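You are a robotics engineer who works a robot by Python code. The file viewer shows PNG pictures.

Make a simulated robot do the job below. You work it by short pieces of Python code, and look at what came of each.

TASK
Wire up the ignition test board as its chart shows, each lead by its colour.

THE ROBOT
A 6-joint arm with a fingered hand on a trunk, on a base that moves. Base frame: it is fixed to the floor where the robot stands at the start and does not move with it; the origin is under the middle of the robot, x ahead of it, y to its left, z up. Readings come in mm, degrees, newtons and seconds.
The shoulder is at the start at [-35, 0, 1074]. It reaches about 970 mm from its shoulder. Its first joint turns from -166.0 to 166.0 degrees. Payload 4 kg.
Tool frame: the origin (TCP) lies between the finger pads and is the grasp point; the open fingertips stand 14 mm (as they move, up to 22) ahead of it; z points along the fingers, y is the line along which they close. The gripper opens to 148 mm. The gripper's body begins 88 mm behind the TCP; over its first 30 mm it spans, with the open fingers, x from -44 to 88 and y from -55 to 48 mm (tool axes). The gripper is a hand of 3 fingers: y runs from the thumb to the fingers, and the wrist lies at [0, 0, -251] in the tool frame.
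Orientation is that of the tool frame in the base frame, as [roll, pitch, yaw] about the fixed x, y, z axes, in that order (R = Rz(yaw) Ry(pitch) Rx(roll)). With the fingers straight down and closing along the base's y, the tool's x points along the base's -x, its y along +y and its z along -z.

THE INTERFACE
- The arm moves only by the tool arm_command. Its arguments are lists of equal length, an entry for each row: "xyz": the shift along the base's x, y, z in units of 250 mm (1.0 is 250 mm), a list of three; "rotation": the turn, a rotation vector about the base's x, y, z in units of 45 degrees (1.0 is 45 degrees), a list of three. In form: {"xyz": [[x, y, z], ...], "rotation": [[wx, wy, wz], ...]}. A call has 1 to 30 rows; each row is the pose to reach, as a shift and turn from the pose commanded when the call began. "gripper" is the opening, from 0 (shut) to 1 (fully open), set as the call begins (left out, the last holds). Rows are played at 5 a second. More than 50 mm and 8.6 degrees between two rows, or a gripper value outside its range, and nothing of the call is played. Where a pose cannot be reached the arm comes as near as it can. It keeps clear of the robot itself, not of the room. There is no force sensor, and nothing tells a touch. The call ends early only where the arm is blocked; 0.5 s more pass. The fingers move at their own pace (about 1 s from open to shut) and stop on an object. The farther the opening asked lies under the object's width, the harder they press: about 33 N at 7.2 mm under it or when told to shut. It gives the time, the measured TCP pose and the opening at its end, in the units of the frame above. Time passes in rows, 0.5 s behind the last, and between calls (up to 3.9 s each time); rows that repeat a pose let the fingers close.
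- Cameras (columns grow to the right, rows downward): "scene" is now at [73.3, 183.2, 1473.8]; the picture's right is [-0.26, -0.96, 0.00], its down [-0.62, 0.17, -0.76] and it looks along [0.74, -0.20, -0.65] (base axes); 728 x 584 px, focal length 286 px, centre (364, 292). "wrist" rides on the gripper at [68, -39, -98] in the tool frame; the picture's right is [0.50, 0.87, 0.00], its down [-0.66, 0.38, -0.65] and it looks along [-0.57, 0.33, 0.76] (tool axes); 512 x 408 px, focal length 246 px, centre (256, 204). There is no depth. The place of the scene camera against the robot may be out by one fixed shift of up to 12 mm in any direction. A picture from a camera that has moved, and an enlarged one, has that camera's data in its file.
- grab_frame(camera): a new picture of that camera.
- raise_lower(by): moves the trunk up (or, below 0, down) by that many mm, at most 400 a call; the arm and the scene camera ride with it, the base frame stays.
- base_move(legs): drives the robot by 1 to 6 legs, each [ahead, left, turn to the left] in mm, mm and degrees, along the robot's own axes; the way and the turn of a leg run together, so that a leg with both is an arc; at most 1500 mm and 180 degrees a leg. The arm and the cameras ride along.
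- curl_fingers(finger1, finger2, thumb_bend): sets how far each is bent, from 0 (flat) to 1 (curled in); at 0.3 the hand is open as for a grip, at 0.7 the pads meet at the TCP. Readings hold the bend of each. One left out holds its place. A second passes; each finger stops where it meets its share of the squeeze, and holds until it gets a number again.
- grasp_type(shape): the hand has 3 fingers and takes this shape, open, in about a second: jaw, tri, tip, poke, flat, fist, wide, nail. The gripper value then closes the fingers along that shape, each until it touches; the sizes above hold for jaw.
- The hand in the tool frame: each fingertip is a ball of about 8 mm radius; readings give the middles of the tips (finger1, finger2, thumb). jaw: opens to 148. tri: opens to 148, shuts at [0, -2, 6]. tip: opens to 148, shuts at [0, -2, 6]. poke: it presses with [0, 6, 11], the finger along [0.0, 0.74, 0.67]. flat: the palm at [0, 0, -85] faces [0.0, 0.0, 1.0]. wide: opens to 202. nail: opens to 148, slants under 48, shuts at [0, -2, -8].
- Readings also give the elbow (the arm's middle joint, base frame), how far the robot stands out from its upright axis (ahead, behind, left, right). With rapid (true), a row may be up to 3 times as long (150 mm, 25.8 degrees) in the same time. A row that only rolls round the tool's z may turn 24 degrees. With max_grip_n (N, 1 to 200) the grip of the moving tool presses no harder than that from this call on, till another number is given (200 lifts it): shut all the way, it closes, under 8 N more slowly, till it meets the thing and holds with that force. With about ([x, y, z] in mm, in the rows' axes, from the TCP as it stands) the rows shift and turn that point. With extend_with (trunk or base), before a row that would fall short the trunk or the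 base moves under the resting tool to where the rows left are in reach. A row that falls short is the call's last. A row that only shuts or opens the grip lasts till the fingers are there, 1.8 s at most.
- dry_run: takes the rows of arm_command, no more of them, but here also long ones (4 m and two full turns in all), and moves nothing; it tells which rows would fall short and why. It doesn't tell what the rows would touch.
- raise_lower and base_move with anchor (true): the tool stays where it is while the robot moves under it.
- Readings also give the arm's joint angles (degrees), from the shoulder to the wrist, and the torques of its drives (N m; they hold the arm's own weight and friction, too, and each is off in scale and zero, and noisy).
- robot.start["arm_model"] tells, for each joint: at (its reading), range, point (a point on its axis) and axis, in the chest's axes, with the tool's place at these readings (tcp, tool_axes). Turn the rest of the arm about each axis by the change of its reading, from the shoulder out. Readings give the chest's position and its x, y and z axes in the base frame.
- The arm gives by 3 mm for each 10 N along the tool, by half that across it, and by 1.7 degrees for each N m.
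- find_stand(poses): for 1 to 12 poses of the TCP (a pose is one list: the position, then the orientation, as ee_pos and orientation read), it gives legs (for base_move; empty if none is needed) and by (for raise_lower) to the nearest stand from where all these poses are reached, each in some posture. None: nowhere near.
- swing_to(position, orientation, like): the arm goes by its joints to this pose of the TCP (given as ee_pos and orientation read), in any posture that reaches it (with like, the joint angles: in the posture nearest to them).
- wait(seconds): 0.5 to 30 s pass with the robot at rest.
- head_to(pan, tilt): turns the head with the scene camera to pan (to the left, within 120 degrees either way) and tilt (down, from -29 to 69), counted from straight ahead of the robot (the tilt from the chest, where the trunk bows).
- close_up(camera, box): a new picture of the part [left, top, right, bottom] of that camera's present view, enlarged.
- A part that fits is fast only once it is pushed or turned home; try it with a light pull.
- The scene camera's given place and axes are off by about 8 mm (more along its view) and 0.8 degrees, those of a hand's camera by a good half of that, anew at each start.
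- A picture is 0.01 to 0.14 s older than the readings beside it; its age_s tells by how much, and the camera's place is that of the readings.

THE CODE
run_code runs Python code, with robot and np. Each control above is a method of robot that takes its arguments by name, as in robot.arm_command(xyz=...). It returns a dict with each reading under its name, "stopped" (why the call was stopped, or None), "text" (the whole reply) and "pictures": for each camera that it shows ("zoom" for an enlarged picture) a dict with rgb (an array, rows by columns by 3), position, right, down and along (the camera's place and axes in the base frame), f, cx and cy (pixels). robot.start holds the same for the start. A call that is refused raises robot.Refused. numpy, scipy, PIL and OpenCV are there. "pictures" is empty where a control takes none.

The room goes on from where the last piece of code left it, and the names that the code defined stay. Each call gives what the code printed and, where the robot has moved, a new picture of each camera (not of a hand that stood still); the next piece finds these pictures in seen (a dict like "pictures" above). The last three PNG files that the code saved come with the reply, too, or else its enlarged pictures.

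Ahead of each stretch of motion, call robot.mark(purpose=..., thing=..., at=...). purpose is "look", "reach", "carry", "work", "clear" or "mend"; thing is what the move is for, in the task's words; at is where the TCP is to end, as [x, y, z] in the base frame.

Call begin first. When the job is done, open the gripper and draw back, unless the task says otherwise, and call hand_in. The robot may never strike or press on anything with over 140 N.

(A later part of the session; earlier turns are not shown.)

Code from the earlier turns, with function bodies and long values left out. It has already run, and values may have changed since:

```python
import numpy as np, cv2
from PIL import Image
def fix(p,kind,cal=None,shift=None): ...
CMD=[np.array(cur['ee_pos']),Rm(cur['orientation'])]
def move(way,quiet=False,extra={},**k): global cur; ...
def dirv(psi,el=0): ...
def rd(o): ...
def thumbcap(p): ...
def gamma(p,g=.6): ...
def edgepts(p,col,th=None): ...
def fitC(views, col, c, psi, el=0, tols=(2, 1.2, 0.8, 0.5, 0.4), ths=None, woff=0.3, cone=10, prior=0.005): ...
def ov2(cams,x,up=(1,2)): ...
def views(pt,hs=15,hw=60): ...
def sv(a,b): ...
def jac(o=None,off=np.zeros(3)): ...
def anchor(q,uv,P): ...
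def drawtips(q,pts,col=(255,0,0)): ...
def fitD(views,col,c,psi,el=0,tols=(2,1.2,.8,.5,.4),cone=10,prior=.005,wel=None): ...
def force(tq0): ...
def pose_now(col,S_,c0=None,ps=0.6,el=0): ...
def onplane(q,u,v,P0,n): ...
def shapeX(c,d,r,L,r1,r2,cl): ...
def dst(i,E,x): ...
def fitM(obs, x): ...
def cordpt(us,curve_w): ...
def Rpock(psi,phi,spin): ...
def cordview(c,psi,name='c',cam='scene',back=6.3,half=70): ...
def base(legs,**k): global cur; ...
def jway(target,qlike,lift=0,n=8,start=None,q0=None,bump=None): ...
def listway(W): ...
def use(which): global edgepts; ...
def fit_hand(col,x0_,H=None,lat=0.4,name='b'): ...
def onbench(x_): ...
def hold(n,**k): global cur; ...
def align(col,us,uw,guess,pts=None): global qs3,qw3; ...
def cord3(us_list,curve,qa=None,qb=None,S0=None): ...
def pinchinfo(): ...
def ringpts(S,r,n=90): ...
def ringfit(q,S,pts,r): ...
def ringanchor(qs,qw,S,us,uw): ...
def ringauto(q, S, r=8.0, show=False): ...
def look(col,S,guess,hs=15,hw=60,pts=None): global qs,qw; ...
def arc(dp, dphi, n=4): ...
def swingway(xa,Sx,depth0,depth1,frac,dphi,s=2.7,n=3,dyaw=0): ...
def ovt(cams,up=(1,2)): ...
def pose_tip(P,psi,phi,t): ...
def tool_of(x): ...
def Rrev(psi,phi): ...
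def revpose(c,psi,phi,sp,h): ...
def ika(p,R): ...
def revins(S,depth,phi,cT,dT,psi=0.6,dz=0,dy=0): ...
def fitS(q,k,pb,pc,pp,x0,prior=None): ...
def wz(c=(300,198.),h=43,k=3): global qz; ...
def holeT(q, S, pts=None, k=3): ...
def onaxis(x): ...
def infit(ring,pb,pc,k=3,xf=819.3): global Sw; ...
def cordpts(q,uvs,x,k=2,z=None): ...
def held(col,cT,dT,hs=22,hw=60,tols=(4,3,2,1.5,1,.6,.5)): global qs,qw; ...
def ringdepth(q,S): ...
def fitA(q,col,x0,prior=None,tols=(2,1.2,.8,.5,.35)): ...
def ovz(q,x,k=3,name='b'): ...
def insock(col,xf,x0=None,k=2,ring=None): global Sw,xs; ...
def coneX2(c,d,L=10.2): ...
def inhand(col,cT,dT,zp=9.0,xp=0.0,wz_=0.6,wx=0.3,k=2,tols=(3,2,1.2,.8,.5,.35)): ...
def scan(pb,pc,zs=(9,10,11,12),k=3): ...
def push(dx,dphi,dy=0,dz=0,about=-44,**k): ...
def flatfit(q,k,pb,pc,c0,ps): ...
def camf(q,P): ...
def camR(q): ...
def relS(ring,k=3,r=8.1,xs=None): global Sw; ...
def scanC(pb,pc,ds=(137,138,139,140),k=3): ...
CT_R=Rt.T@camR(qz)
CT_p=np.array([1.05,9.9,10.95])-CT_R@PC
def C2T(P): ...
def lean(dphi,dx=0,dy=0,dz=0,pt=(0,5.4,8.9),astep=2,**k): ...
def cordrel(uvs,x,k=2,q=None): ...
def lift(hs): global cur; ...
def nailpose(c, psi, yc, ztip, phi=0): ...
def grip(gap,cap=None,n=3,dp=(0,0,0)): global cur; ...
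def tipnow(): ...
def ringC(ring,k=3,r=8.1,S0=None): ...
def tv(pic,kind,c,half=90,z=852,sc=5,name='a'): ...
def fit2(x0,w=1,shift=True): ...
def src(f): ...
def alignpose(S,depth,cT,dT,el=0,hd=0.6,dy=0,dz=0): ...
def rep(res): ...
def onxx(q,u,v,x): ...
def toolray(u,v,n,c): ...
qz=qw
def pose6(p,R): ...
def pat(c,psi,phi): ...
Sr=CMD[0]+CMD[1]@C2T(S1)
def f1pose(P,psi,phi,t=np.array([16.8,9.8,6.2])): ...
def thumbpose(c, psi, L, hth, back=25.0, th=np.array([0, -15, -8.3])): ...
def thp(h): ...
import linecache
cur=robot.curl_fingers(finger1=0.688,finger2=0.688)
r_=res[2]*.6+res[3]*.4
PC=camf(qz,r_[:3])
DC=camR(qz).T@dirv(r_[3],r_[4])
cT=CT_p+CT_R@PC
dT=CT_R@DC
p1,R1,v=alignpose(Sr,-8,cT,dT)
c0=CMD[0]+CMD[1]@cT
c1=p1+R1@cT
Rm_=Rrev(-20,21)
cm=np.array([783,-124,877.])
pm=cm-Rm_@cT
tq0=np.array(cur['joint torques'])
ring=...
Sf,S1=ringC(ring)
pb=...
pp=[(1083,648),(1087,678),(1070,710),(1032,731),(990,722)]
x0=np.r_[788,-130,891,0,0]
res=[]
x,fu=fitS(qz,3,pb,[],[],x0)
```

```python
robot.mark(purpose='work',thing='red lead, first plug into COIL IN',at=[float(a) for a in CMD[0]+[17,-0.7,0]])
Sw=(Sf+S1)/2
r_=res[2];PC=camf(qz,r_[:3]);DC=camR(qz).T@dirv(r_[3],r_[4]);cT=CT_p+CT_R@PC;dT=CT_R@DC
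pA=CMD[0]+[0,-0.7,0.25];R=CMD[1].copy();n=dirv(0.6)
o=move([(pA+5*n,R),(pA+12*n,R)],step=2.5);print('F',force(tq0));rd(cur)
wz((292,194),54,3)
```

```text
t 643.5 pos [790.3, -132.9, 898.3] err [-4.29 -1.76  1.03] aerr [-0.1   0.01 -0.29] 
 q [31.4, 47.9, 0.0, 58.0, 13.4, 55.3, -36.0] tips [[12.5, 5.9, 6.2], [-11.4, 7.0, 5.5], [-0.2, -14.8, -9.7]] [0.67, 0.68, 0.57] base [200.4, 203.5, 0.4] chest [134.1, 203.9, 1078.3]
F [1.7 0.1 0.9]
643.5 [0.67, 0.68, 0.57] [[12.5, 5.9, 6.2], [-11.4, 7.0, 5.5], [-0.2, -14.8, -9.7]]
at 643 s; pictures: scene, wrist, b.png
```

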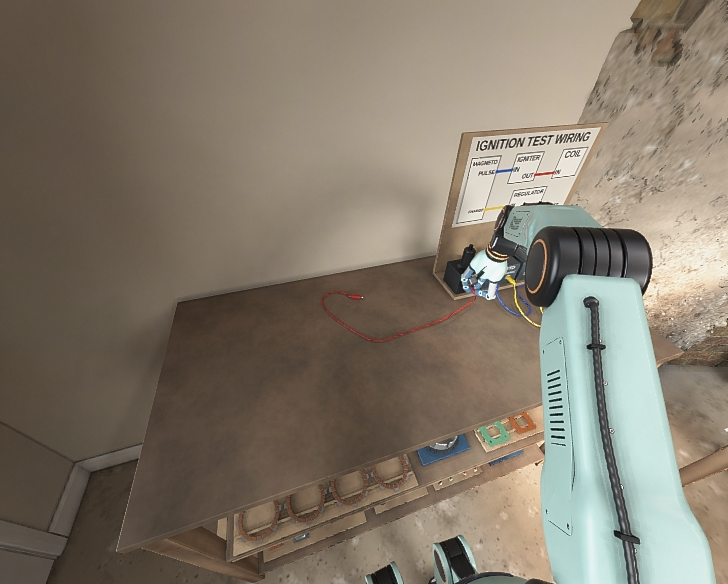

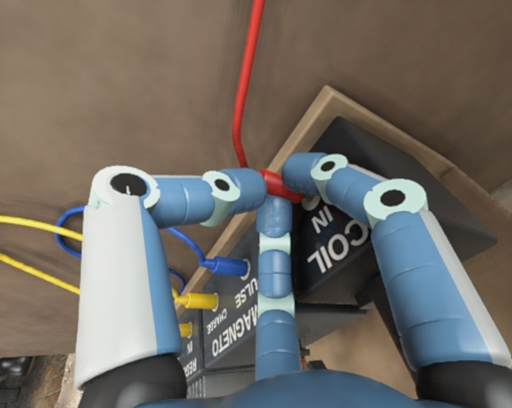

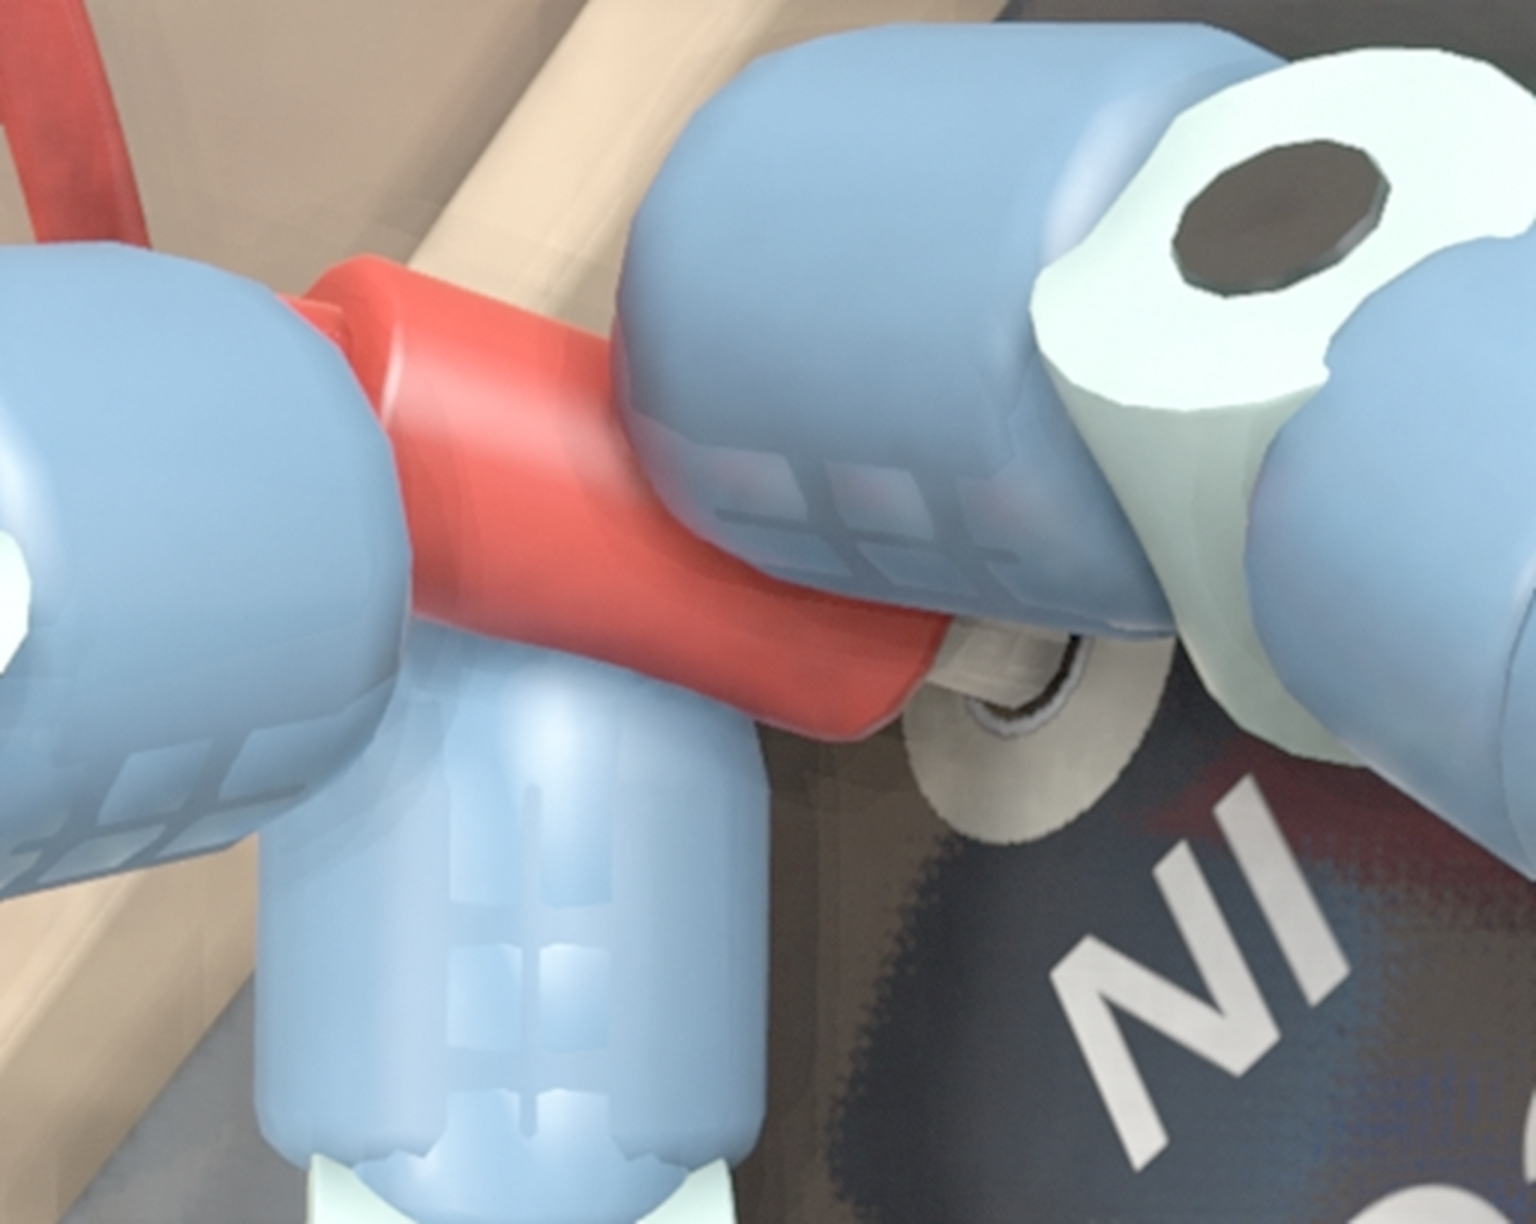

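```python
ring=[(904,715),(908,760),(928,803),(962,833),(1008,844),(1058,833),(1105,795),(1140,740),(1163,685),(1171,645)]
Sf,S1=ringC(ring)
pb=[(308,293),(338,266),(372,255),(410,268),(500,301),(600,338),(948,625),(930,668),(905,703),(880,728),(850,741),(815,739),(750,718),(660,689),(560,659),(470,632),(425,618)]
x0=np.r_[797,-130,891,0,0]
res=[]
for zz in (None,134,135,136,137):
    x,fu=fitS(qz,3,pb,[],[],x0,prior=None if zz is None else (lambda x:[camf(qz,x[:3])[2]-zz]));res.append(x);d=dirv(x[3],x[4])
    print(zz,x.round(1),np.sqrt((fu**2).mean()).round(3),'cam',camf(qz,x[:3]),'tool',C2T(x[:3]),'tip-S',x[:3]+22.2*d-Sf,x[:3]+22.2*d-S1)
rep(res)
```

```text
ring free [ 818.76 -131.83  891.29] 0.51 cam [ 32.25  -4.13 145.42] | on old depth [ 817.92 -131.2   892.06] cam [ 31.99  -4.18 144.14]
None [ 796.7 -131.8  890.7    3.4    6.2] 0.046 cam [ 13.42  -9.55 135.31] tool [1.97 4.05 9.3 ] tip-S [-0.01  1.38  1.8 ] [0.83 0.75 1.03]
134 [ 796.  -131.1  891.6    2.1    3.9] 0.063 cam [ 13.32  -9.45 134.03] tool [2.58 3.58 8.26] tip-S [-0.58  1.52  1.81] [0.26 0.89 1.04]
135 [ 796.6 -131.6  890.9    3.1    5.6] 0.046 cam [ 13.39  -9.53 135.01] tool [2.12 3.94 9.05] tip-S [-0.14  1.41  1.79] [0.7  0.78 1.03]
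136 [ 797.1 -132.1  890.2    4.1    7.5] 0.051 cam [ 13.47  -9.6  135.98] tool [1.66 4.29 9.84] tip-S [0.27 1.32 1.82] [1.1  0.69 1.05]
137 [ 797.6 -132.5  889.5    5.2    9.5] 0.079 cam [ 13.55  -9.67 136.95] tool [ 1.2   4.65 10.63] tip-S [0.63 1.27 1.89] [1.47 0.63 1.12]
[ 796.72 -131.76  890.69] yaw 4.5 pitch down 6.4
[ 796.05 -131.13  891.61] yaw 3.2 pitch down 8.7
[ 796.56 -131.61  890.91] yaw 4.2 pitch down 7.0
[ 797.07 -132.08  890.22] yaw 5.1 pitch down 5.1
[ 797.58 -132.55  889.53] yaw 6.2 pitch down 3.1
at 643 s; pictures: none, as the robot has not moved
```

```python
pB=CMD[0]+[0,0.9,1.5]
o=move([(pB+0.7*n,R),(pB+3.2*n,R)],step=1.3);print('F',force(tq0));rd(cur)
wz((292,194),54,3)
```

```text
t 644.7 pos [794.2, -132.2, 899.0] err [-3.59 -2.    0.23] aerr [-0.1   0.11 -0.29] 
 q [31.2, 48.3, 0.0, 57.1, 13.2, 55.9, -35.6] tips [[11.9, 5.5, 5.4], [-10.1, 5.9, 5.9], [-0.2, -14.8, -9.7]] [0.68, 0.68, 0.57] base [200.4, 203.5, 0.4] chest [134.0, 203.8, 1078.3]
F [3.  0.5 0.9]
644.7 [0.68, 0.68, 0.57] [[11.9, 5.5, 5.4], [-10.1, 5.9, 5.9], [-0.2, -14.8, -9.7]]
at 645 s; pictures: scene, wrist, b.png
```

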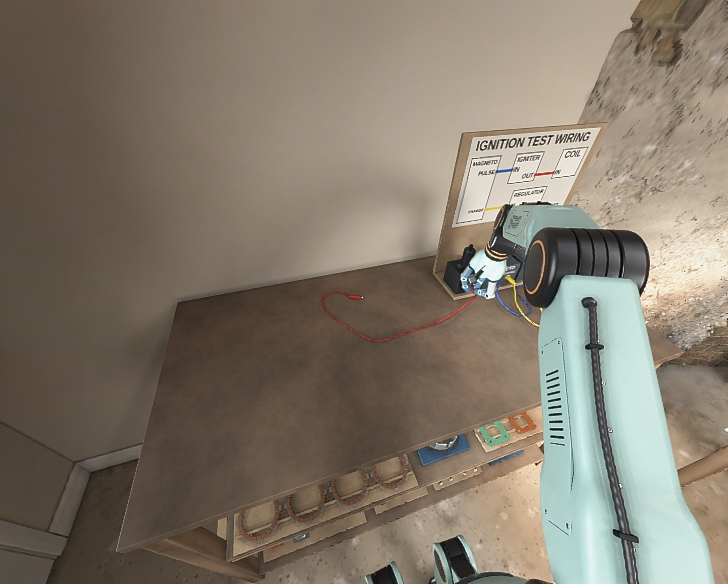

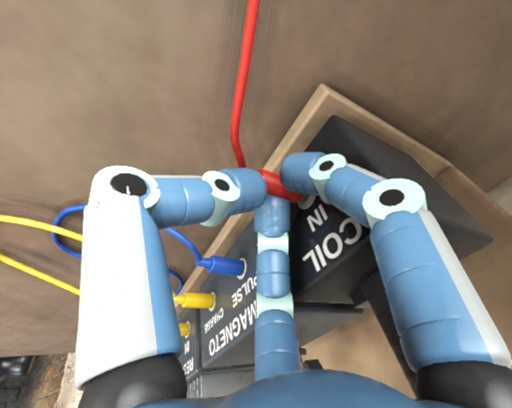

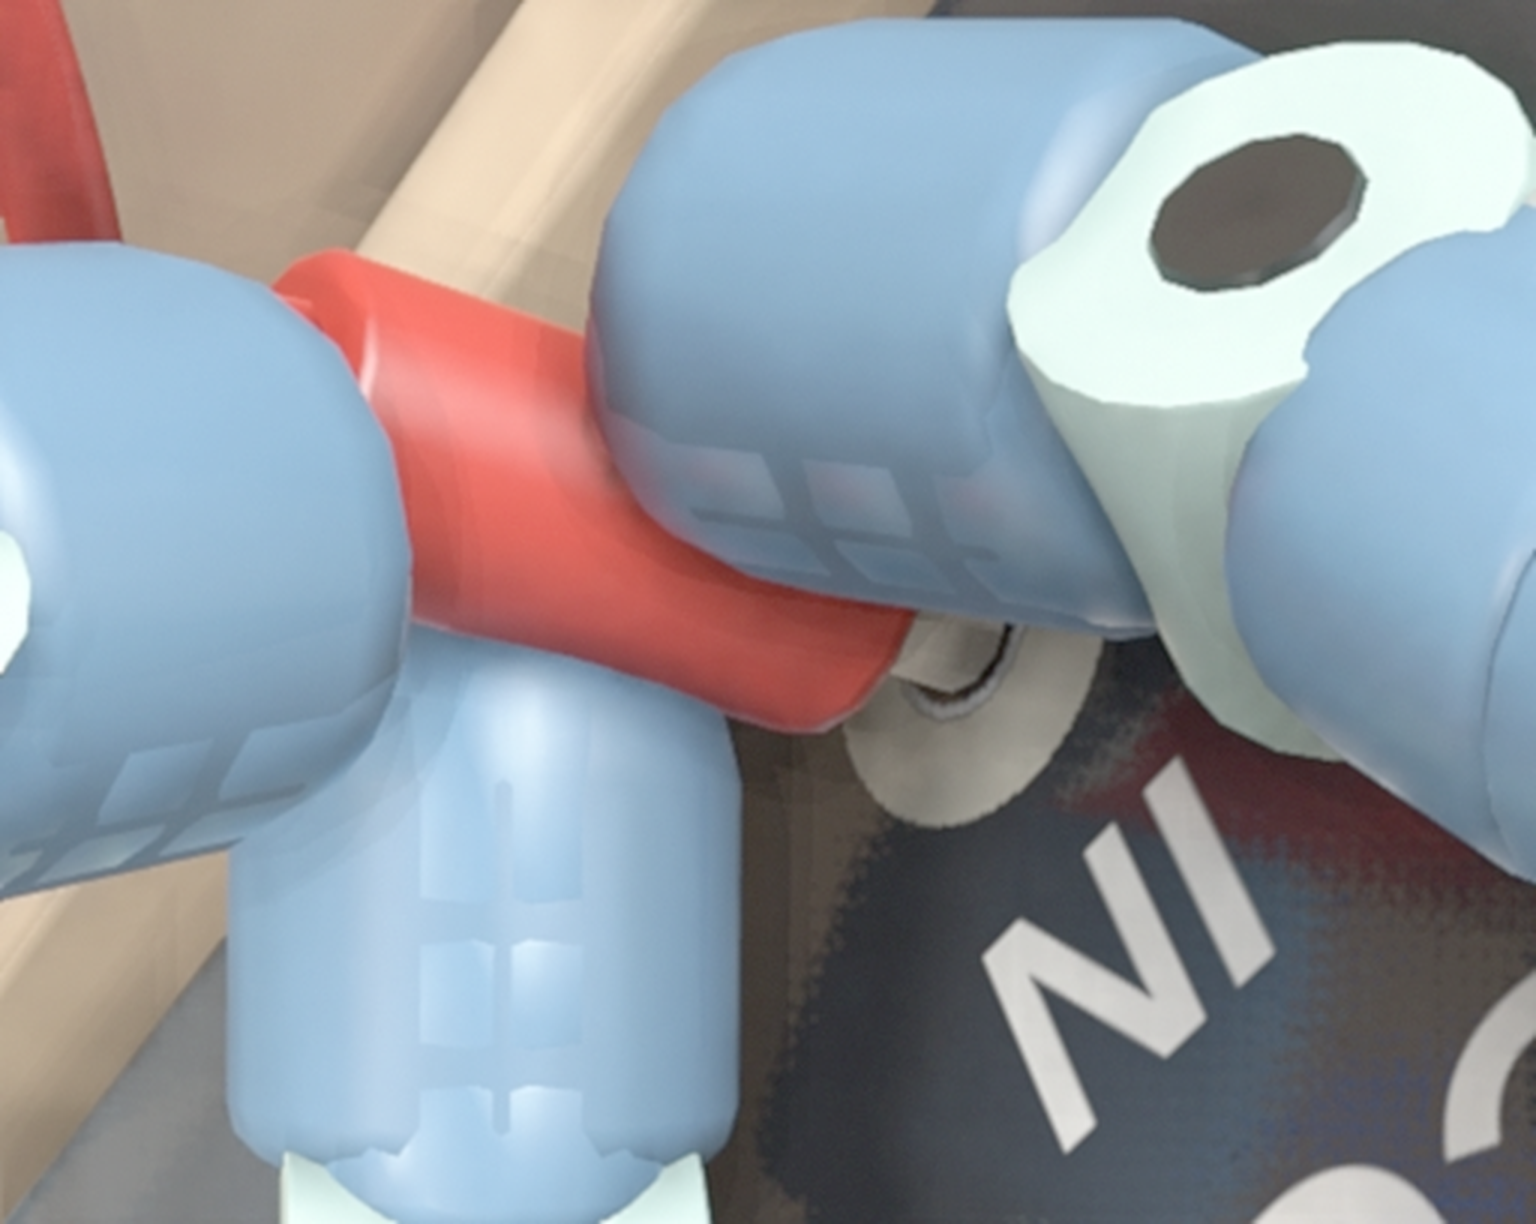

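```python
ring=[(846,735),(860,775),(892,812),(938,828),(988,817),(1035,778),(1070,722),(1092,672),(1100,645)]
Sf,S1=ringC(ring)
pb=[(275,285),(305,260),(342,249),(380,262),(470,294),(570,330),(912,620),(895,662),(872,695),(848,719),(820,732),(785,729),(725,711),(640,683),(550,656),(470,632),(425,619)]
x0=np.r_[798,-130,891,0,0]
res=[]
for zz in (None,134,135,136,137):
    x,fu=fitS(qz,3,pb,[],[],x0,prior=None if zz is None else (lambda x:[camf(qz,x[:3])[2]-zz]));res.append(x);d=dirv(x[3],x[4])
    print(zz,x.round(1),np.sqrt((fu**2).mean()).round(3),'cam',camf(qz,x[:3]),'tool',C2T(x[:3]),'tip-S',x[:3]+22.2*d-Sf,x[:3]+22.2*d-S1)
rep(res);print('S in tool',C2T(Sf),C2T(S1))
```

```text
ring free [ 817.64 -130.86  891.2 ] 0.5 cam [ 29.58  -4.87 145.38] | on old depth [ 817.48 -130.76  891.33] cam [ 29.52  -4.87 145.16]
None [ 797.3 -130.7  890.7    4.2    7. ] 0.054 cam [ 12.23  -9.95 136.02] tool [ 1.23  3.1  10.09] tip-S [1.63 1.76 2.18] [1.79 1.65 2.05]
134 [ 796.3 -129.7  892.1    2.     3.1] 0.084 cam [ 12.1   -9.78 134.04] tool [2.17 2.4  8.47] tip-S [0.79 1.9  2.1 ] [0.95 1.8  1.97]
135 [ 796.8 -130.2  891.4    3.     4.9] 0.063 cam [ 12.16  -9.86 135.02] tool [1.7  2.75 9.28] tip-S [1.23 1.81 2.1 ] [1.39 1.7  1.97]
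136 [ 797.3 -130.7  890.7    4.1    6.9] 0.053 cam [ 12.23  -9.94 136.  ] tool [ 1.24  3.09 10.07] tip-S [1.62 1.76 2.17] [1.78 1.65 2.04]
137 [ 797.8 -131.2  890.     5.4    9.2] 0.064 cam [ 12.3  -10.03 136.97] tool [ 0.78  3.44 10.87] tip-S [1.96 1.77 2.33] [2.12 1.67 2.2 ]
[ 797.29 -130.7   890.68] yaw 5.2 pitch down 5.4
[ 796.28 -129.73  892.11] yaw 3.1 pitch down 9.4
[ 796.78 -130.21  891.4 ] yaw 4.1 pitch down 7.5
[ 797.28 -130.69  890.7 ] yaw 5.2 pitch down 5.5
[ 797.78 -131.16  890.  ] yaw 6.4 pitch down 3.2
S in tool [ 1.45 23.08 13.97] [ 1.55 22.95 13.81]
at 645 s; pictures: none, as the robot has not moved
```

```python
ks=sorted([k for k in linecache.cache if k.startswith('code') and k[4:].isdigit()],key=lambda s:int(s[4:]))
idx=[int(k[4:]) for k in ks if 'thumb_bend' in ''.join(linecache.cache[k][2])]
print(idx)
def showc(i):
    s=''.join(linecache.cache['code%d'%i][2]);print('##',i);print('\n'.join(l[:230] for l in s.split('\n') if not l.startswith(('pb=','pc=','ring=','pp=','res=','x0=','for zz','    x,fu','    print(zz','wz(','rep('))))
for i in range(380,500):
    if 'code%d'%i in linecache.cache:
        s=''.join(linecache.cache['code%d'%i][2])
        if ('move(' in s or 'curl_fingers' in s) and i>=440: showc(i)
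```

```text
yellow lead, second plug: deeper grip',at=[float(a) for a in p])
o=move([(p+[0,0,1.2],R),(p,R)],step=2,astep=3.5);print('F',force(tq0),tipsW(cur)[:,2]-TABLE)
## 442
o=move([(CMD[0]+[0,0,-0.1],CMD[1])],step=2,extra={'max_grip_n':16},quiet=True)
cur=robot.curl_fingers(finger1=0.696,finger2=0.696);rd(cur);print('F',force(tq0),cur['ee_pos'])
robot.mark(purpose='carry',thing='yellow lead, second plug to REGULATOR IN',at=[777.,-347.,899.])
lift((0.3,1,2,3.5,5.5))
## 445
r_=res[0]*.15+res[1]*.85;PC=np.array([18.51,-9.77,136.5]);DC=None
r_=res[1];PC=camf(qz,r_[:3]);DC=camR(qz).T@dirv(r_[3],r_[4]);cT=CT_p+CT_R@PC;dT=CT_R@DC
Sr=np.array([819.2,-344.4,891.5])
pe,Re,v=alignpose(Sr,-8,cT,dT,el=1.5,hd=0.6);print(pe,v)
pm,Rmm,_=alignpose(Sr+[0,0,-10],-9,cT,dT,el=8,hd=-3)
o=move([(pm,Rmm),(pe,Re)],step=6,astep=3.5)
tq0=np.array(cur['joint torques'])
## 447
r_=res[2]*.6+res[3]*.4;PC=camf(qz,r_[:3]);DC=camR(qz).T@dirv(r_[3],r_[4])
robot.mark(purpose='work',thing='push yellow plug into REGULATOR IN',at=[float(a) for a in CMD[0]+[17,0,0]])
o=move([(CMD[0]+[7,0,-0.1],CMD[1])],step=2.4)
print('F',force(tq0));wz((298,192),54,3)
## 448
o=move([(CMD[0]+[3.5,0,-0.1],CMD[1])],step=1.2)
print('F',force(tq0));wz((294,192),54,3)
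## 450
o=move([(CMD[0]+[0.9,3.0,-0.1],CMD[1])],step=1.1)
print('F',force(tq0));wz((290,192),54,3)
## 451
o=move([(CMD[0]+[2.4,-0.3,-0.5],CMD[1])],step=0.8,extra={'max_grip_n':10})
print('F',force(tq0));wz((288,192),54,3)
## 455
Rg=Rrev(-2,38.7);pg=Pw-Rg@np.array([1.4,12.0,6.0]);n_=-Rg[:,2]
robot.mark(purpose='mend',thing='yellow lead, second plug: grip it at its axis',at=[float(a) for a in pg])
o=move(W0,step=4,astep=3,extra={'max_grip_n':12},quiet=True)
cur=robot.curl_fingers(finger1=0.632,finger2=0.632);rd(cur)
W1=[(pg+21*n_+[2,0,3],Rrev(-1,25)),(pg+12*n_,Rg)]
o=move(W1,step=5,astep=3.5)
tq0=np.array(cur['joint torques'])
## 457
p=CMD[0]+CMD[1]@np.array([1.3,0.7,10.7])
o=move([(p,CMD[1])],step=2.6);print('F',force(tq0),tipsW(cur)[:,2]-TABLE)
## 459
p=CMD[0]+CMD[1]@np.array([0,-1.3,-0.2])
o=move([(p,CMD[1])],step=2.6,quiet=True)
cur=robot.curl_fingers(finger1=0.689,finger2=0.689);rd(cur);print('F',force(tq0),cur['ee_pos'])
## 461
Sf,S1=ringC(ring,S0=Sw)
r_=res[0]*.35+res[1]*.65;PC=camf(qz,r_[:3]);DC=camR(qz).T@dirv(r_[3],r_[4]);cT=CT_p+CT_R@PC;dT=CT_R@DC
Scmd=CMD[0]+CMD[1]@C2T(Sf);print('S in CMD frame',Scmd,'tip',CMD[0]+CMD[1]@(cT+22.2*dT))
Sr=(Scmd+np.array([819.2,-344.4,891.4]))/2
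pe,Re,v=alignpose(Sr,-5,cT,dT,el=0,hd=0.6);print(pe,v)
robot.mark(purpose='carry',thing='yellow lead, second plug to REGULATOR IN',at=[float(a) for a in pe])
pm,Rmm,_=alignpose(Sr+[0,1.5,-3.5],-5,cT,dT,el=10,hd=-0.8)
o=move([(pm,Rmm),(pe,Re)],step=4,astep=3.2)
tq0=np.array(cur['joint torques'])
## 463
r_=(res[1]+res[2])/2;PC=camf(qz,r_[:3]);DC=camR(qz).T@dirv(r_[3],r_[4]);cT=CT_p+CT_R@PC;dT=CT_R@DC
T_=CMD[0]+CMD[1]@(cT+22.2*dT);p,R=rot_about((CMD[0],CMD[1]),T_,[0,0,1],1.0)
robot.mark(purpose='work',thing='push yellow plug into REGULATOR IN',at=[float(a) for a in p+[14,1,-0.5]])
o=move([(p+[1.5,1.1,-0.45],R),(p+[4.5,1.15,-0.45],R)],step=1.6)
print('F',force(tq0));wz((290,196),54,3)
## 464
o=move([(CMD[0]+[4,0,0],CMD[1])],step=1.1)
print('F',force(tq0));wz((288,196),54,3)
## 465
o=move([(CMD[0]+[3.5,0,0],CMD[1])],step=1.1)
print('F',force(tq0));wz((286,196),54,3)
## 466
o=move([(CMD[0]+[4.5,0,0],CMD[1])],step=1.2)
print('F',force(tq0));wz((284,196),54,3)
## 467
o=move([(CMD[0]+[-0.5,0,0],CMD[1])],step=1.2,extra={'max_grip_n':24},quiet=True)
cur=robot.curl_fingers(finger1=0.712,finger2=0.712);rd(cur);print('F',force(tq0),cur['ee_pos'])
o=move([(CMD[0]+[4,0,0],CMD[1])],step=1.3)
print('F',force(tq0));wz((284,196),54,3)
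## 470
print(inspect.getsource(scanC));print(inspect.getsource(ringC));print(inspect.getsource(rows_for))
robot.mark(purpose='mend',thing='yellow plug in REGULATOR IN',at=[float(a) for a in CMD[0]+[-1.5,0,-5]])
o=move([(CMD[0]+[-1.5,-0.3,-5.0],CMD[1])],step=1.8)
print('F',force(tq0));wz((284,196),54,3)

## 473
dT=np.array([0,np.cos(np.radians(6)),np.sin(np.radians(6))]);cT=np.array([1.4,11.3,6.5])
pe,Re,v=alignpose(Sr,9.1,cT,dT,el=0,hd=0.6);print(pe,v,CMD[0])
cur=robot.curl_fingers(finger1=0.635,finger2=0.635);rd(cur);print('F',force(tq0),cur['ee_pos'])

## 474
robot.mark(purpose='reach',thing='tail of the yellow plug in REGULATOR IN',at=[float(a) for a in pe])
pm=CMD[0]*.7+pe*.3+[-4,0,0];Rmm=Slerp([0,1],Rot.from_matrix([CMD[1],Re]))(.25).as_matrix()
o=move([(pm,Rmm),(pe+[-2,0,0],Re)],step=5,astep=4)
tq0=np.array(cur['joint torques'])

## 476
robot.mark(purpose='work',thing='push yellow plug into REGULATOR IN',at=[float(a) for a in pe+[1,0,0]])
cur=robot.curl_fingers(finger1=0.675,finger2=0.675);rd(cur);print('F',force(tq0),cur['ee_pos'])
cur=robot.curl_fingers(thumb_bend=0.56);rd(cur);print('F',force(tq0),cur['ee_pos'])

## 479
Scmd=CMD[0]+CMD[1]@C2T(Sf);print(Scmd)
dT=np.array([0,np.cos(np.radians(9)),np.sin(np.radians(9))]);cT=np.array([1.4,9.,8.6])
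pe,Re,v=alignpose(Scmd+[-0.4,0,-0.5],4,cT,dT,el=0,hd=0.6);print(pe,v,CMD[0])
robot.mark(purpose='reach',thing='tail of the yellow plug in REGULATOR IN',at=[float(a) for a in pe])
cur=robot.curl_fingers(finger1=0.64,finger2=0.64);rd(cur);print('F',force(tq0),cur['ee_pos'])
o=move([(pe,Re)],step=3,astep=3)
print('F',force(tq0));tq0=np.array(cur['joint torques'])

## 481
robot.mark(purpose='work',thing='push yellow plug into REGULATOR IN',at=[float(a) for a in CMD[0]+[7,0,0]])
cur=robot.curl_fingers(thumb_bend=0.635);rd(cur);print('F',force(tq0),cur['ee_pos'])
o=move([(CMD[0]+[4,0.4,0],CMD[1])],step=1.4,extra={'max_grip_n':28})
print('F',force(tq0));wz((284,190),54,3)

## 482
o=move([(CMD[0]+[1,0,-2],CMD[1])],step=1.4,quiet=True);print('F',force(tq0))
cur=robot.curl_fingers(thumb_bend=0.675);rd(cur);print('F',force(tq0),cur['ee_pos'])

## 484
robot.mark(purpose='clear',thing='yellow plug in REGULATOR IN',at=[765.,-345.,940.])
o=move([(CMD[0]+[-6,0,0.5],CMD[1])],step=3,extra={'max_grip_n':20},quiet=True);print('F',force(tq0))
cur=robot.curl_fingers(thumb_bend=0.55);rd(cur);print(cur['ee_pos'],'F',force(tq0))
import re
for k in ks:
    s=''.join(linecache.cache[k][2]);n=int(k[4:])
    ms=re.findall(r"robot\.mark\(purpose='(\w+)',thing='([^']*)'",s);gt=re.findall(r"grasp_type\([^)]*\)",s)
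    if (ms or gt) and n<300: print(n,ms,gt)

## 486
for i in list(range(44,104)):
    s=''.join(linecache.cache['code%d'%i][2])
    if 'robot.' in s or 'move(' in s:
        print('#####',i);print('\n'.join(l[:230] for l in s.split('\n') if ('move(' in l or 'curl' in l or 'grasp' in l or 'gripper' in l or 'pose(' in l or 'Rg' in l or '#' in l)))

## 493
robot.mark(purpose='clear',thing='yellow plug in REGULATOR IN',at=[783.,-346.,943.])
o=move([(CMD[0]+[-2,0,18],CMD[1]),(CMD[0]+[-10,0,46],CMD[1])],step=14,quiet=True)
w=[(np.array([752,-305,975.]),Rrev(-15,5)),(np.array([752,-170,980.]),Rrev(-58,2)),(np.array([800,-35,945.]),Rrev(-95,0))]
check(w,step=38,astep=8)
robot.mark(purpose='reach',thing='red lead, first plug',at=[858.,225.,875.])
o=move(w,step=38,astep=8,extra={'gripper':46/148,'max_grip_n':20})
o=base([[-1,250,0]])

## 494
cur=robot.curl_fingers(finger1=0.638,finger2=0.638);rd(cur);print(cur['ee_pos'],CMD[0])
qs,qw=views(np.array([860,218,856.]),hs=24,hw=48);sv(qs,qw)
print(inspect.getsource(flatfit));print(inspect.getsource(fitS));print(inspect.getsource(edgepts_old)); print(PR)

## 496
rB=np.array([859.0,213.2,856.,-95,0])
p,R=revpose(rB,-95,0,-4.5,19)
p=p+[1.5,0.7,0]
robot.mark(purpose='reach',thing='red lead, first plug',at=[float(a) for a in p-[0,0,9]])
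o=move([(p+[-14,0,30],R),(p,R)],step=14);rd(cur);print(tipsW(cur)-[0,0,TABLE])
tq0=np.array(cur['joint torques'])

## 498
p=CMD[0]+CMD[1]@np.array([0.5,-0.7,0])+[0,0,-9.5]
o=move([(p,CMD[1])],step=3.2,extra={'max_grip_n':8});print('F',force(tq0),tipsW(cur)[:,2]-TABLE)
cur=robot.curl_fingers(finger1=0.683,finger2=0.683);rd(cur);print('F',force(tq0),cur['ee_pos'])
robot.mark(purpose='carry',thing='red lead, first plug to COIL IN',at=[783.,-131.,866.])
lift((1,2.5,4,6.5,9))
at 645 s; pictures: none, as the robot has not moved
```

```python
fw=fix(robot.grab_frame(camera='wrist')['pictures']['wrist'],'wrist')
im=Image.new('RGB',(2048,816))
im.paste(Image.fromarray(gamma(fw)).resize((1024,816),Image.LANCZOS),(0,0))
im.paste(Image.fromarray(np.array(robot.start['pictures']['wrist']['rgb']).astype(np.uint8)).resize((1024,816),Image.LANCZOS),(1024,0))
im.save('a.png');print(robot.start['fingertips'],robot.start['bend'])
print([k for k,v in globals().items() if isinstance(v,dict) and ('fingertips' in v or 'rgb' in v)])
```

```text
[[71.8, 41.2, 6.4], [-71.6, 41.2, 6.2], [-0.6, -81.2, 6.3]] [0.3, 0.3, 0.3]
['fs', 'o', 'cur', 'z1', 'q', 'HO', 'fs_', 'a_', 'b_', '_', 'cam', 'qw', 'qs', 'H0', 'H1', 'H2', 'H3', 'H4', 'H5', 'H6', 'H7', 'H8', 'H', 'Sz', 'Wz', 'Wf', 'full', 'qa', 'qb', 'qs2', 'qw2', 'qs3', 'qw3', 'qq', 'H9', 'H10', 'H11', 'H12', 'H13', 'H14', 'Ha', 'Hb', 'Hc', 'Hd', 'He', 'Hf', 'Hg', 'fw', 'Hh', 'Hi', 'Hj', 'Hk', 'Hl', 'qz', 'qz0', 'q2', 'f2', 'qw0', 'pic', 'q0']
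at 645 s; pictures: none, as the robot has not moved
```

View a.png

```text
The path a.png is not an absolute path, it should start with `/`. Maybe you meant /a.png?
```

```python
import os;print(os.getcwd(),os.listdir('.'))
names=[k for k,v in globals().items() if isinstance(v,dict) and ('fingertips' in v or 'rgb' in v)]
for k in names:
    v=globals()[k]
    if 'rgb' in v: print(k,np.array(v['rgb']).shape,round(v['f']),[kk for kk in v if kk not in('rgb','position','right','down','along','f','cx','cy')])
    else: print(k,v['bend'],v['fingertips'],list(v['pictures'].keys()))
Image.open('a.png').save('c.png')
```

```text
/workdir/runs/start0 ['now.json', '.link', '.new', 'a.png', 'red0.png', '.mark', 'wz0.png', 'c.png', 'z0.png', '.shown', 'z1.png', 'wz1.png', 'printed.txt', 'pics', 'z2.png', 'b.png']
fs (584, 728, 3) 286 ['age_s']
o [0.68, 0.68, 0.57] [[11.9, 5.5, 5.4], [-10.1, 5.9, 5.9], [-0.2, -14.8, -9.7]] []
cur [0.68, 0.68, 0.57] [[11.9, 5.5, 5.4], [-10.1, 5.9, 5.9], [-0.2, -14.8, -9.7]] []
z1 (584, 728, 3) 1436 ['age_s']
q (584, 728, 3) 286 ['age_s']
HO [1.0, 0.6, 0.62] [[-18.2, -10.0, -46.4], [-22.3, 13.1, 6.4], [0.2, -19.1, 0.5]] []
fs_ (584, 728, 3) 286 ['age_s']
a_ (584, 728, 3) 3059 ['age_s']
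b_ (408, 512, 3) 485 ['age_s']
_ (408, 512, 3) 1051 ['age_s']
cam (408, 512, 3) 628 []
qw (408, 512, 3) 1314 ['age_s']
qs (584, 728, 3) 4575 ['age_s']
H0 (408, 512, 3) 1047 ['age_s']
H1 (408, 512, 3) 1047 ['age_s']
H2 (408, 512, 3) 1047 ['age_s']
H3 (408, 512, 3) 1047 ['age_s']
H4 (408, 512, 3) 1047 ['age_s']
H5 (408, 512, 3) 1047 ['age_s']
H6 (408, 512, 3) 1047 ['age_s']
H7 (408, 512, 3) 1047 ['age_s']
H8 (408, 512, 3) 1047 ['age_s']
H (408, 512, 3) 1047 ['age_s']
Sz (584, 728, 3) 4575 ['age_s']
Wz (408, 512, 3) 866 ['age_s']
Wf (408, 512, 3) 773 ['age_s']
full (584, 728, 3) 286 ['age_s']
qa (584, 728, 3) 4326 ['age_s']
qb (584, 728, 3) 3249 ['age_s']
qs2 (584, 728, 3) 4575 ['age_s']
qw2 (408, 512, 3) 1502 ['age_s']
qs3 (584, 728, 3) 4575 ['age_s']
qw3 (408, 512, 3) 1261 ['age_s']
qq (584, 728, 3) 496 ['age_s']
H9 (408, 512, 3) 1047 ['age_s']
H10 (408, 512, 3) 1047 ['age_s']
H11 (408, 512, 3) 1047 ['age_s']
H12 (408, 512, 3) 1047 ['age_s']
H13 (408, 512, 3) 1047 ['age_s']
H14 (408, 512, 3) 1047 ['age_s']
Ha (408, 512, 3) 1047 ['age_s']
Hb (408, 512, 3) 1047 ['age_s']
Hc (408, 512, 3) 1047 ['age_s']
Hd (408, 512, 3) 1047 ['age_s']
He (408, 512, 3) 1047 ['age_s']
Hf (408, 512, 3) 1047 ['age_s']
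Hg (408, 512, 3) 1047 ['age_s']
fw (408, 512, 3) 246 ['age_s']
Hh (408, 512, 3) 1047 ['age_s']
Hi (408, 512, 3) 1047 ['age_s']
Hj (408, 512, 3) 1047 ['age_s']
Hk (408, 512, 3) 1047 ['age_s']
Hl (408, 512, 3) 1047 ['age_s']
qz (408, 512, 3) 1168 ['age_s']
qz0 (408, 512, 3) 1017 ['age_s']
q2 (408, 512, 3) 742 ['age_s']
f2 (584, 728, 3) 286 ['age_s']
qw0 (408, 512, 3) 901 ['age_s']
pic (584, 728, 3) 286 ['age_s']
q0 (584, 728, 3) 286 ['age_s']
at 645 s; pictures: none, as the robot has not moved
```

View /workdir/runs/start0/c.png

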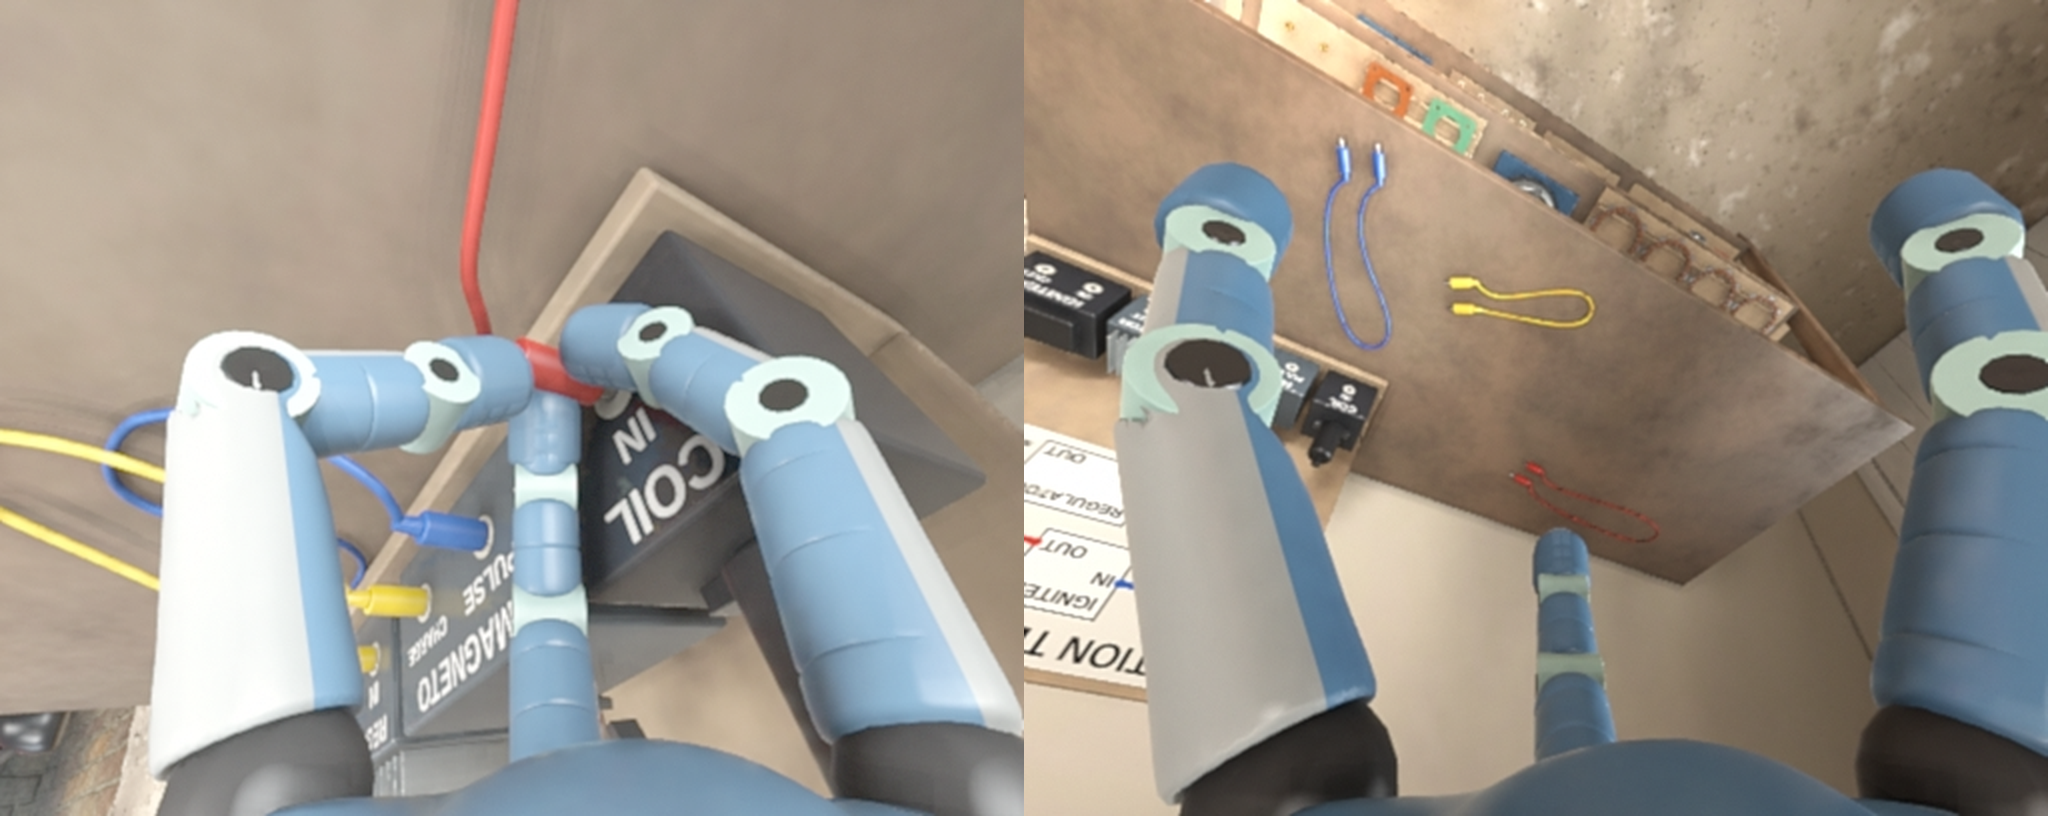

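```python
def thj(u,v,c): t=toolray(u/2,v/2,[1,0,0],c);return np.array([-t[1],t[2]])
def f1j(u,v,c): t=toolray(u/2,v/2,[.5,-.866,0],c);return np.array([t[0]*.866+t[1]*.5,t[2]])
post={'nail':(thj(257,371,11.5),thj(446,369,10),np.array([14.8,-9.5])),
'r68':(f1j(784,395,11.5),f1j(652,331,10),np.array([13.0,6.])),
'r30t':(thj(184,363,11.5),thj(199,232,10),np.array([82,6.])),
'r30f':(f1j(992,374,11.5),f1j(935,240,10),np.array([82,6.]))}
for k,(P,D,T) in post.items():
    a2=np.degrees(np.arctan2(-(D-P)[0],(D-P)[1]));a3=np.degrees(np.arctan2(-(T-D)[0],(T-D)[1]))
    print(k,'PIP',P,'DIP',D,'L2',np.linalg.norm(D-P).round(1),'L3',np.linalg.norm(T-D).round(1),'a2',a2.round(1),'a3',a3.round(1))
```

```text
nail PIP [ 58.33 -44.14] DIP [ 30.88 -22.66] L2 34.9 L3 20.8 a2 52.0 a3 50.7
r68 PIP [ 45.11 -40.1 ] DIP [30.39 -7.63] L2 35.7 L3 22.1 a2 24.4 a3 51.9
r30t PIP [ 66.08 -47.79] DIP [ 78.45 -16.22] L2 33.9 L3 22.5 a2 -21.4 a3 -9.1
r30f PIP [ 66.89 -48.95] DIP [ 78.76 -16.65] L2 34.4 L3 22.9 a2 -20.2 a3 -8.1
at 645 s; pictures: none, as the robot has not moved
```

```python
cur=robot.curl_fingers(thumb_bend=0.2);rd(cur);print('F',force(tq0),cur['ee_pos'])
sep=cur['fingertips'][0][0]-cur['fingertips'][1][0]
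if sep>19:
    cur=robot.curl_fingers(thumb_bend=0.565);rd(cur);print('F',force(tq0),cur['ee_pos'])
wz((276,188),54,3)
```

```text
646.0 [0.68, 0.69, 0.42] [[10.1, 5.5, 4.0], [-9.8, 6.9, 4.2], [0.0, -64.9, 4.6]]
F [1.  0.4 0.1] [795.0, -133.8, 899.9]
646.8 [0.68, 0.68, 0.56] [[10.3, 5.3, 6.1], [-10.0, 4.8, 6.4], [0.4, -34.3, 5.6]]
F [-0.8  0.   0.6] [795.2, -133.5, 899.7]
at 647 s; pictures: scene, wrist, b.png
```

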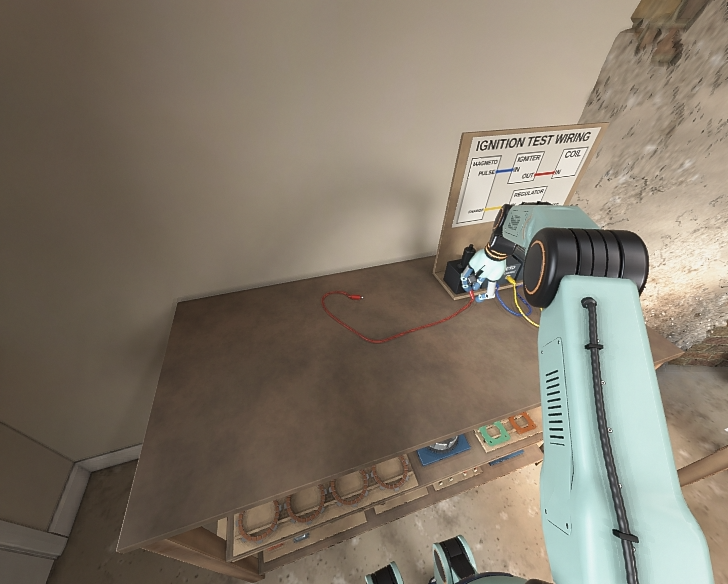

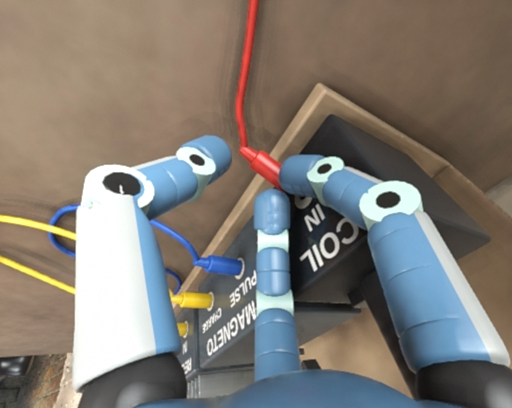

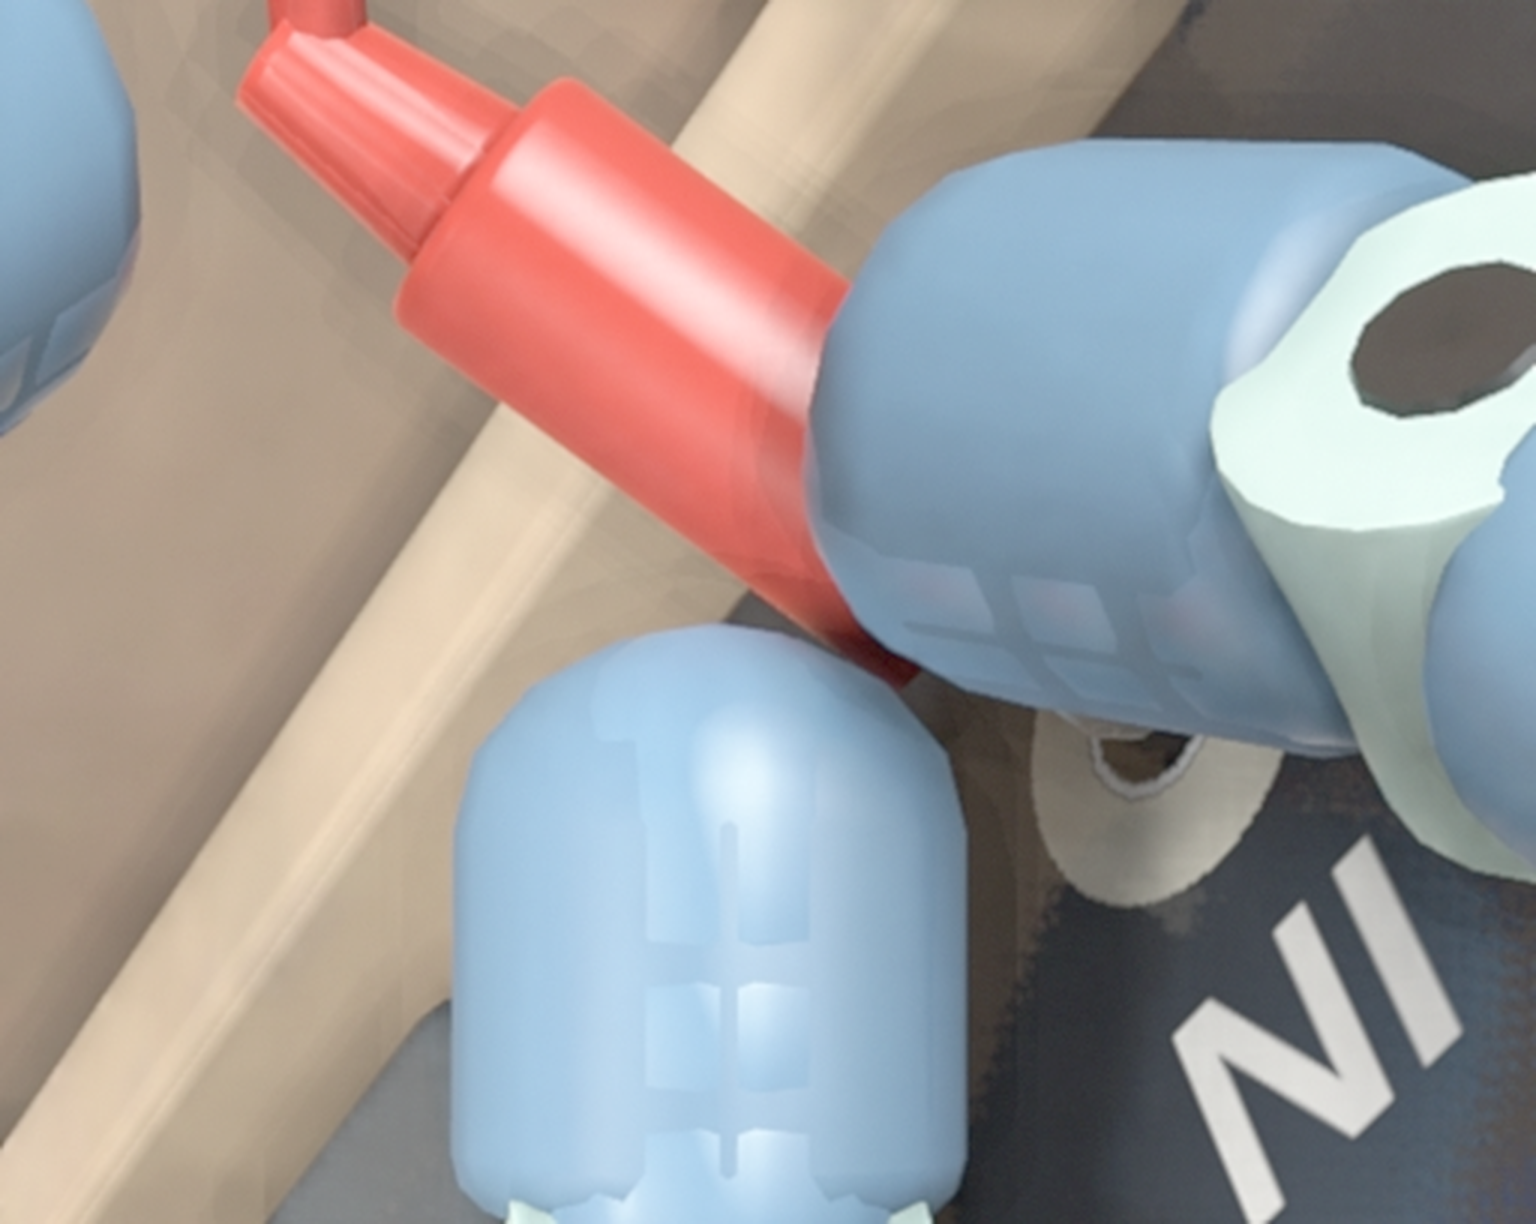

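```python
wz((272,180),60,3)
qs,_=views(np.array([800,-130,885.]),hs=20);Image.fromarray(gamma(qs)).resize((1092,876),Image.LANCZOS).save('a.png')
```

```text
at 647 s; pictures: b.png, a.png
```

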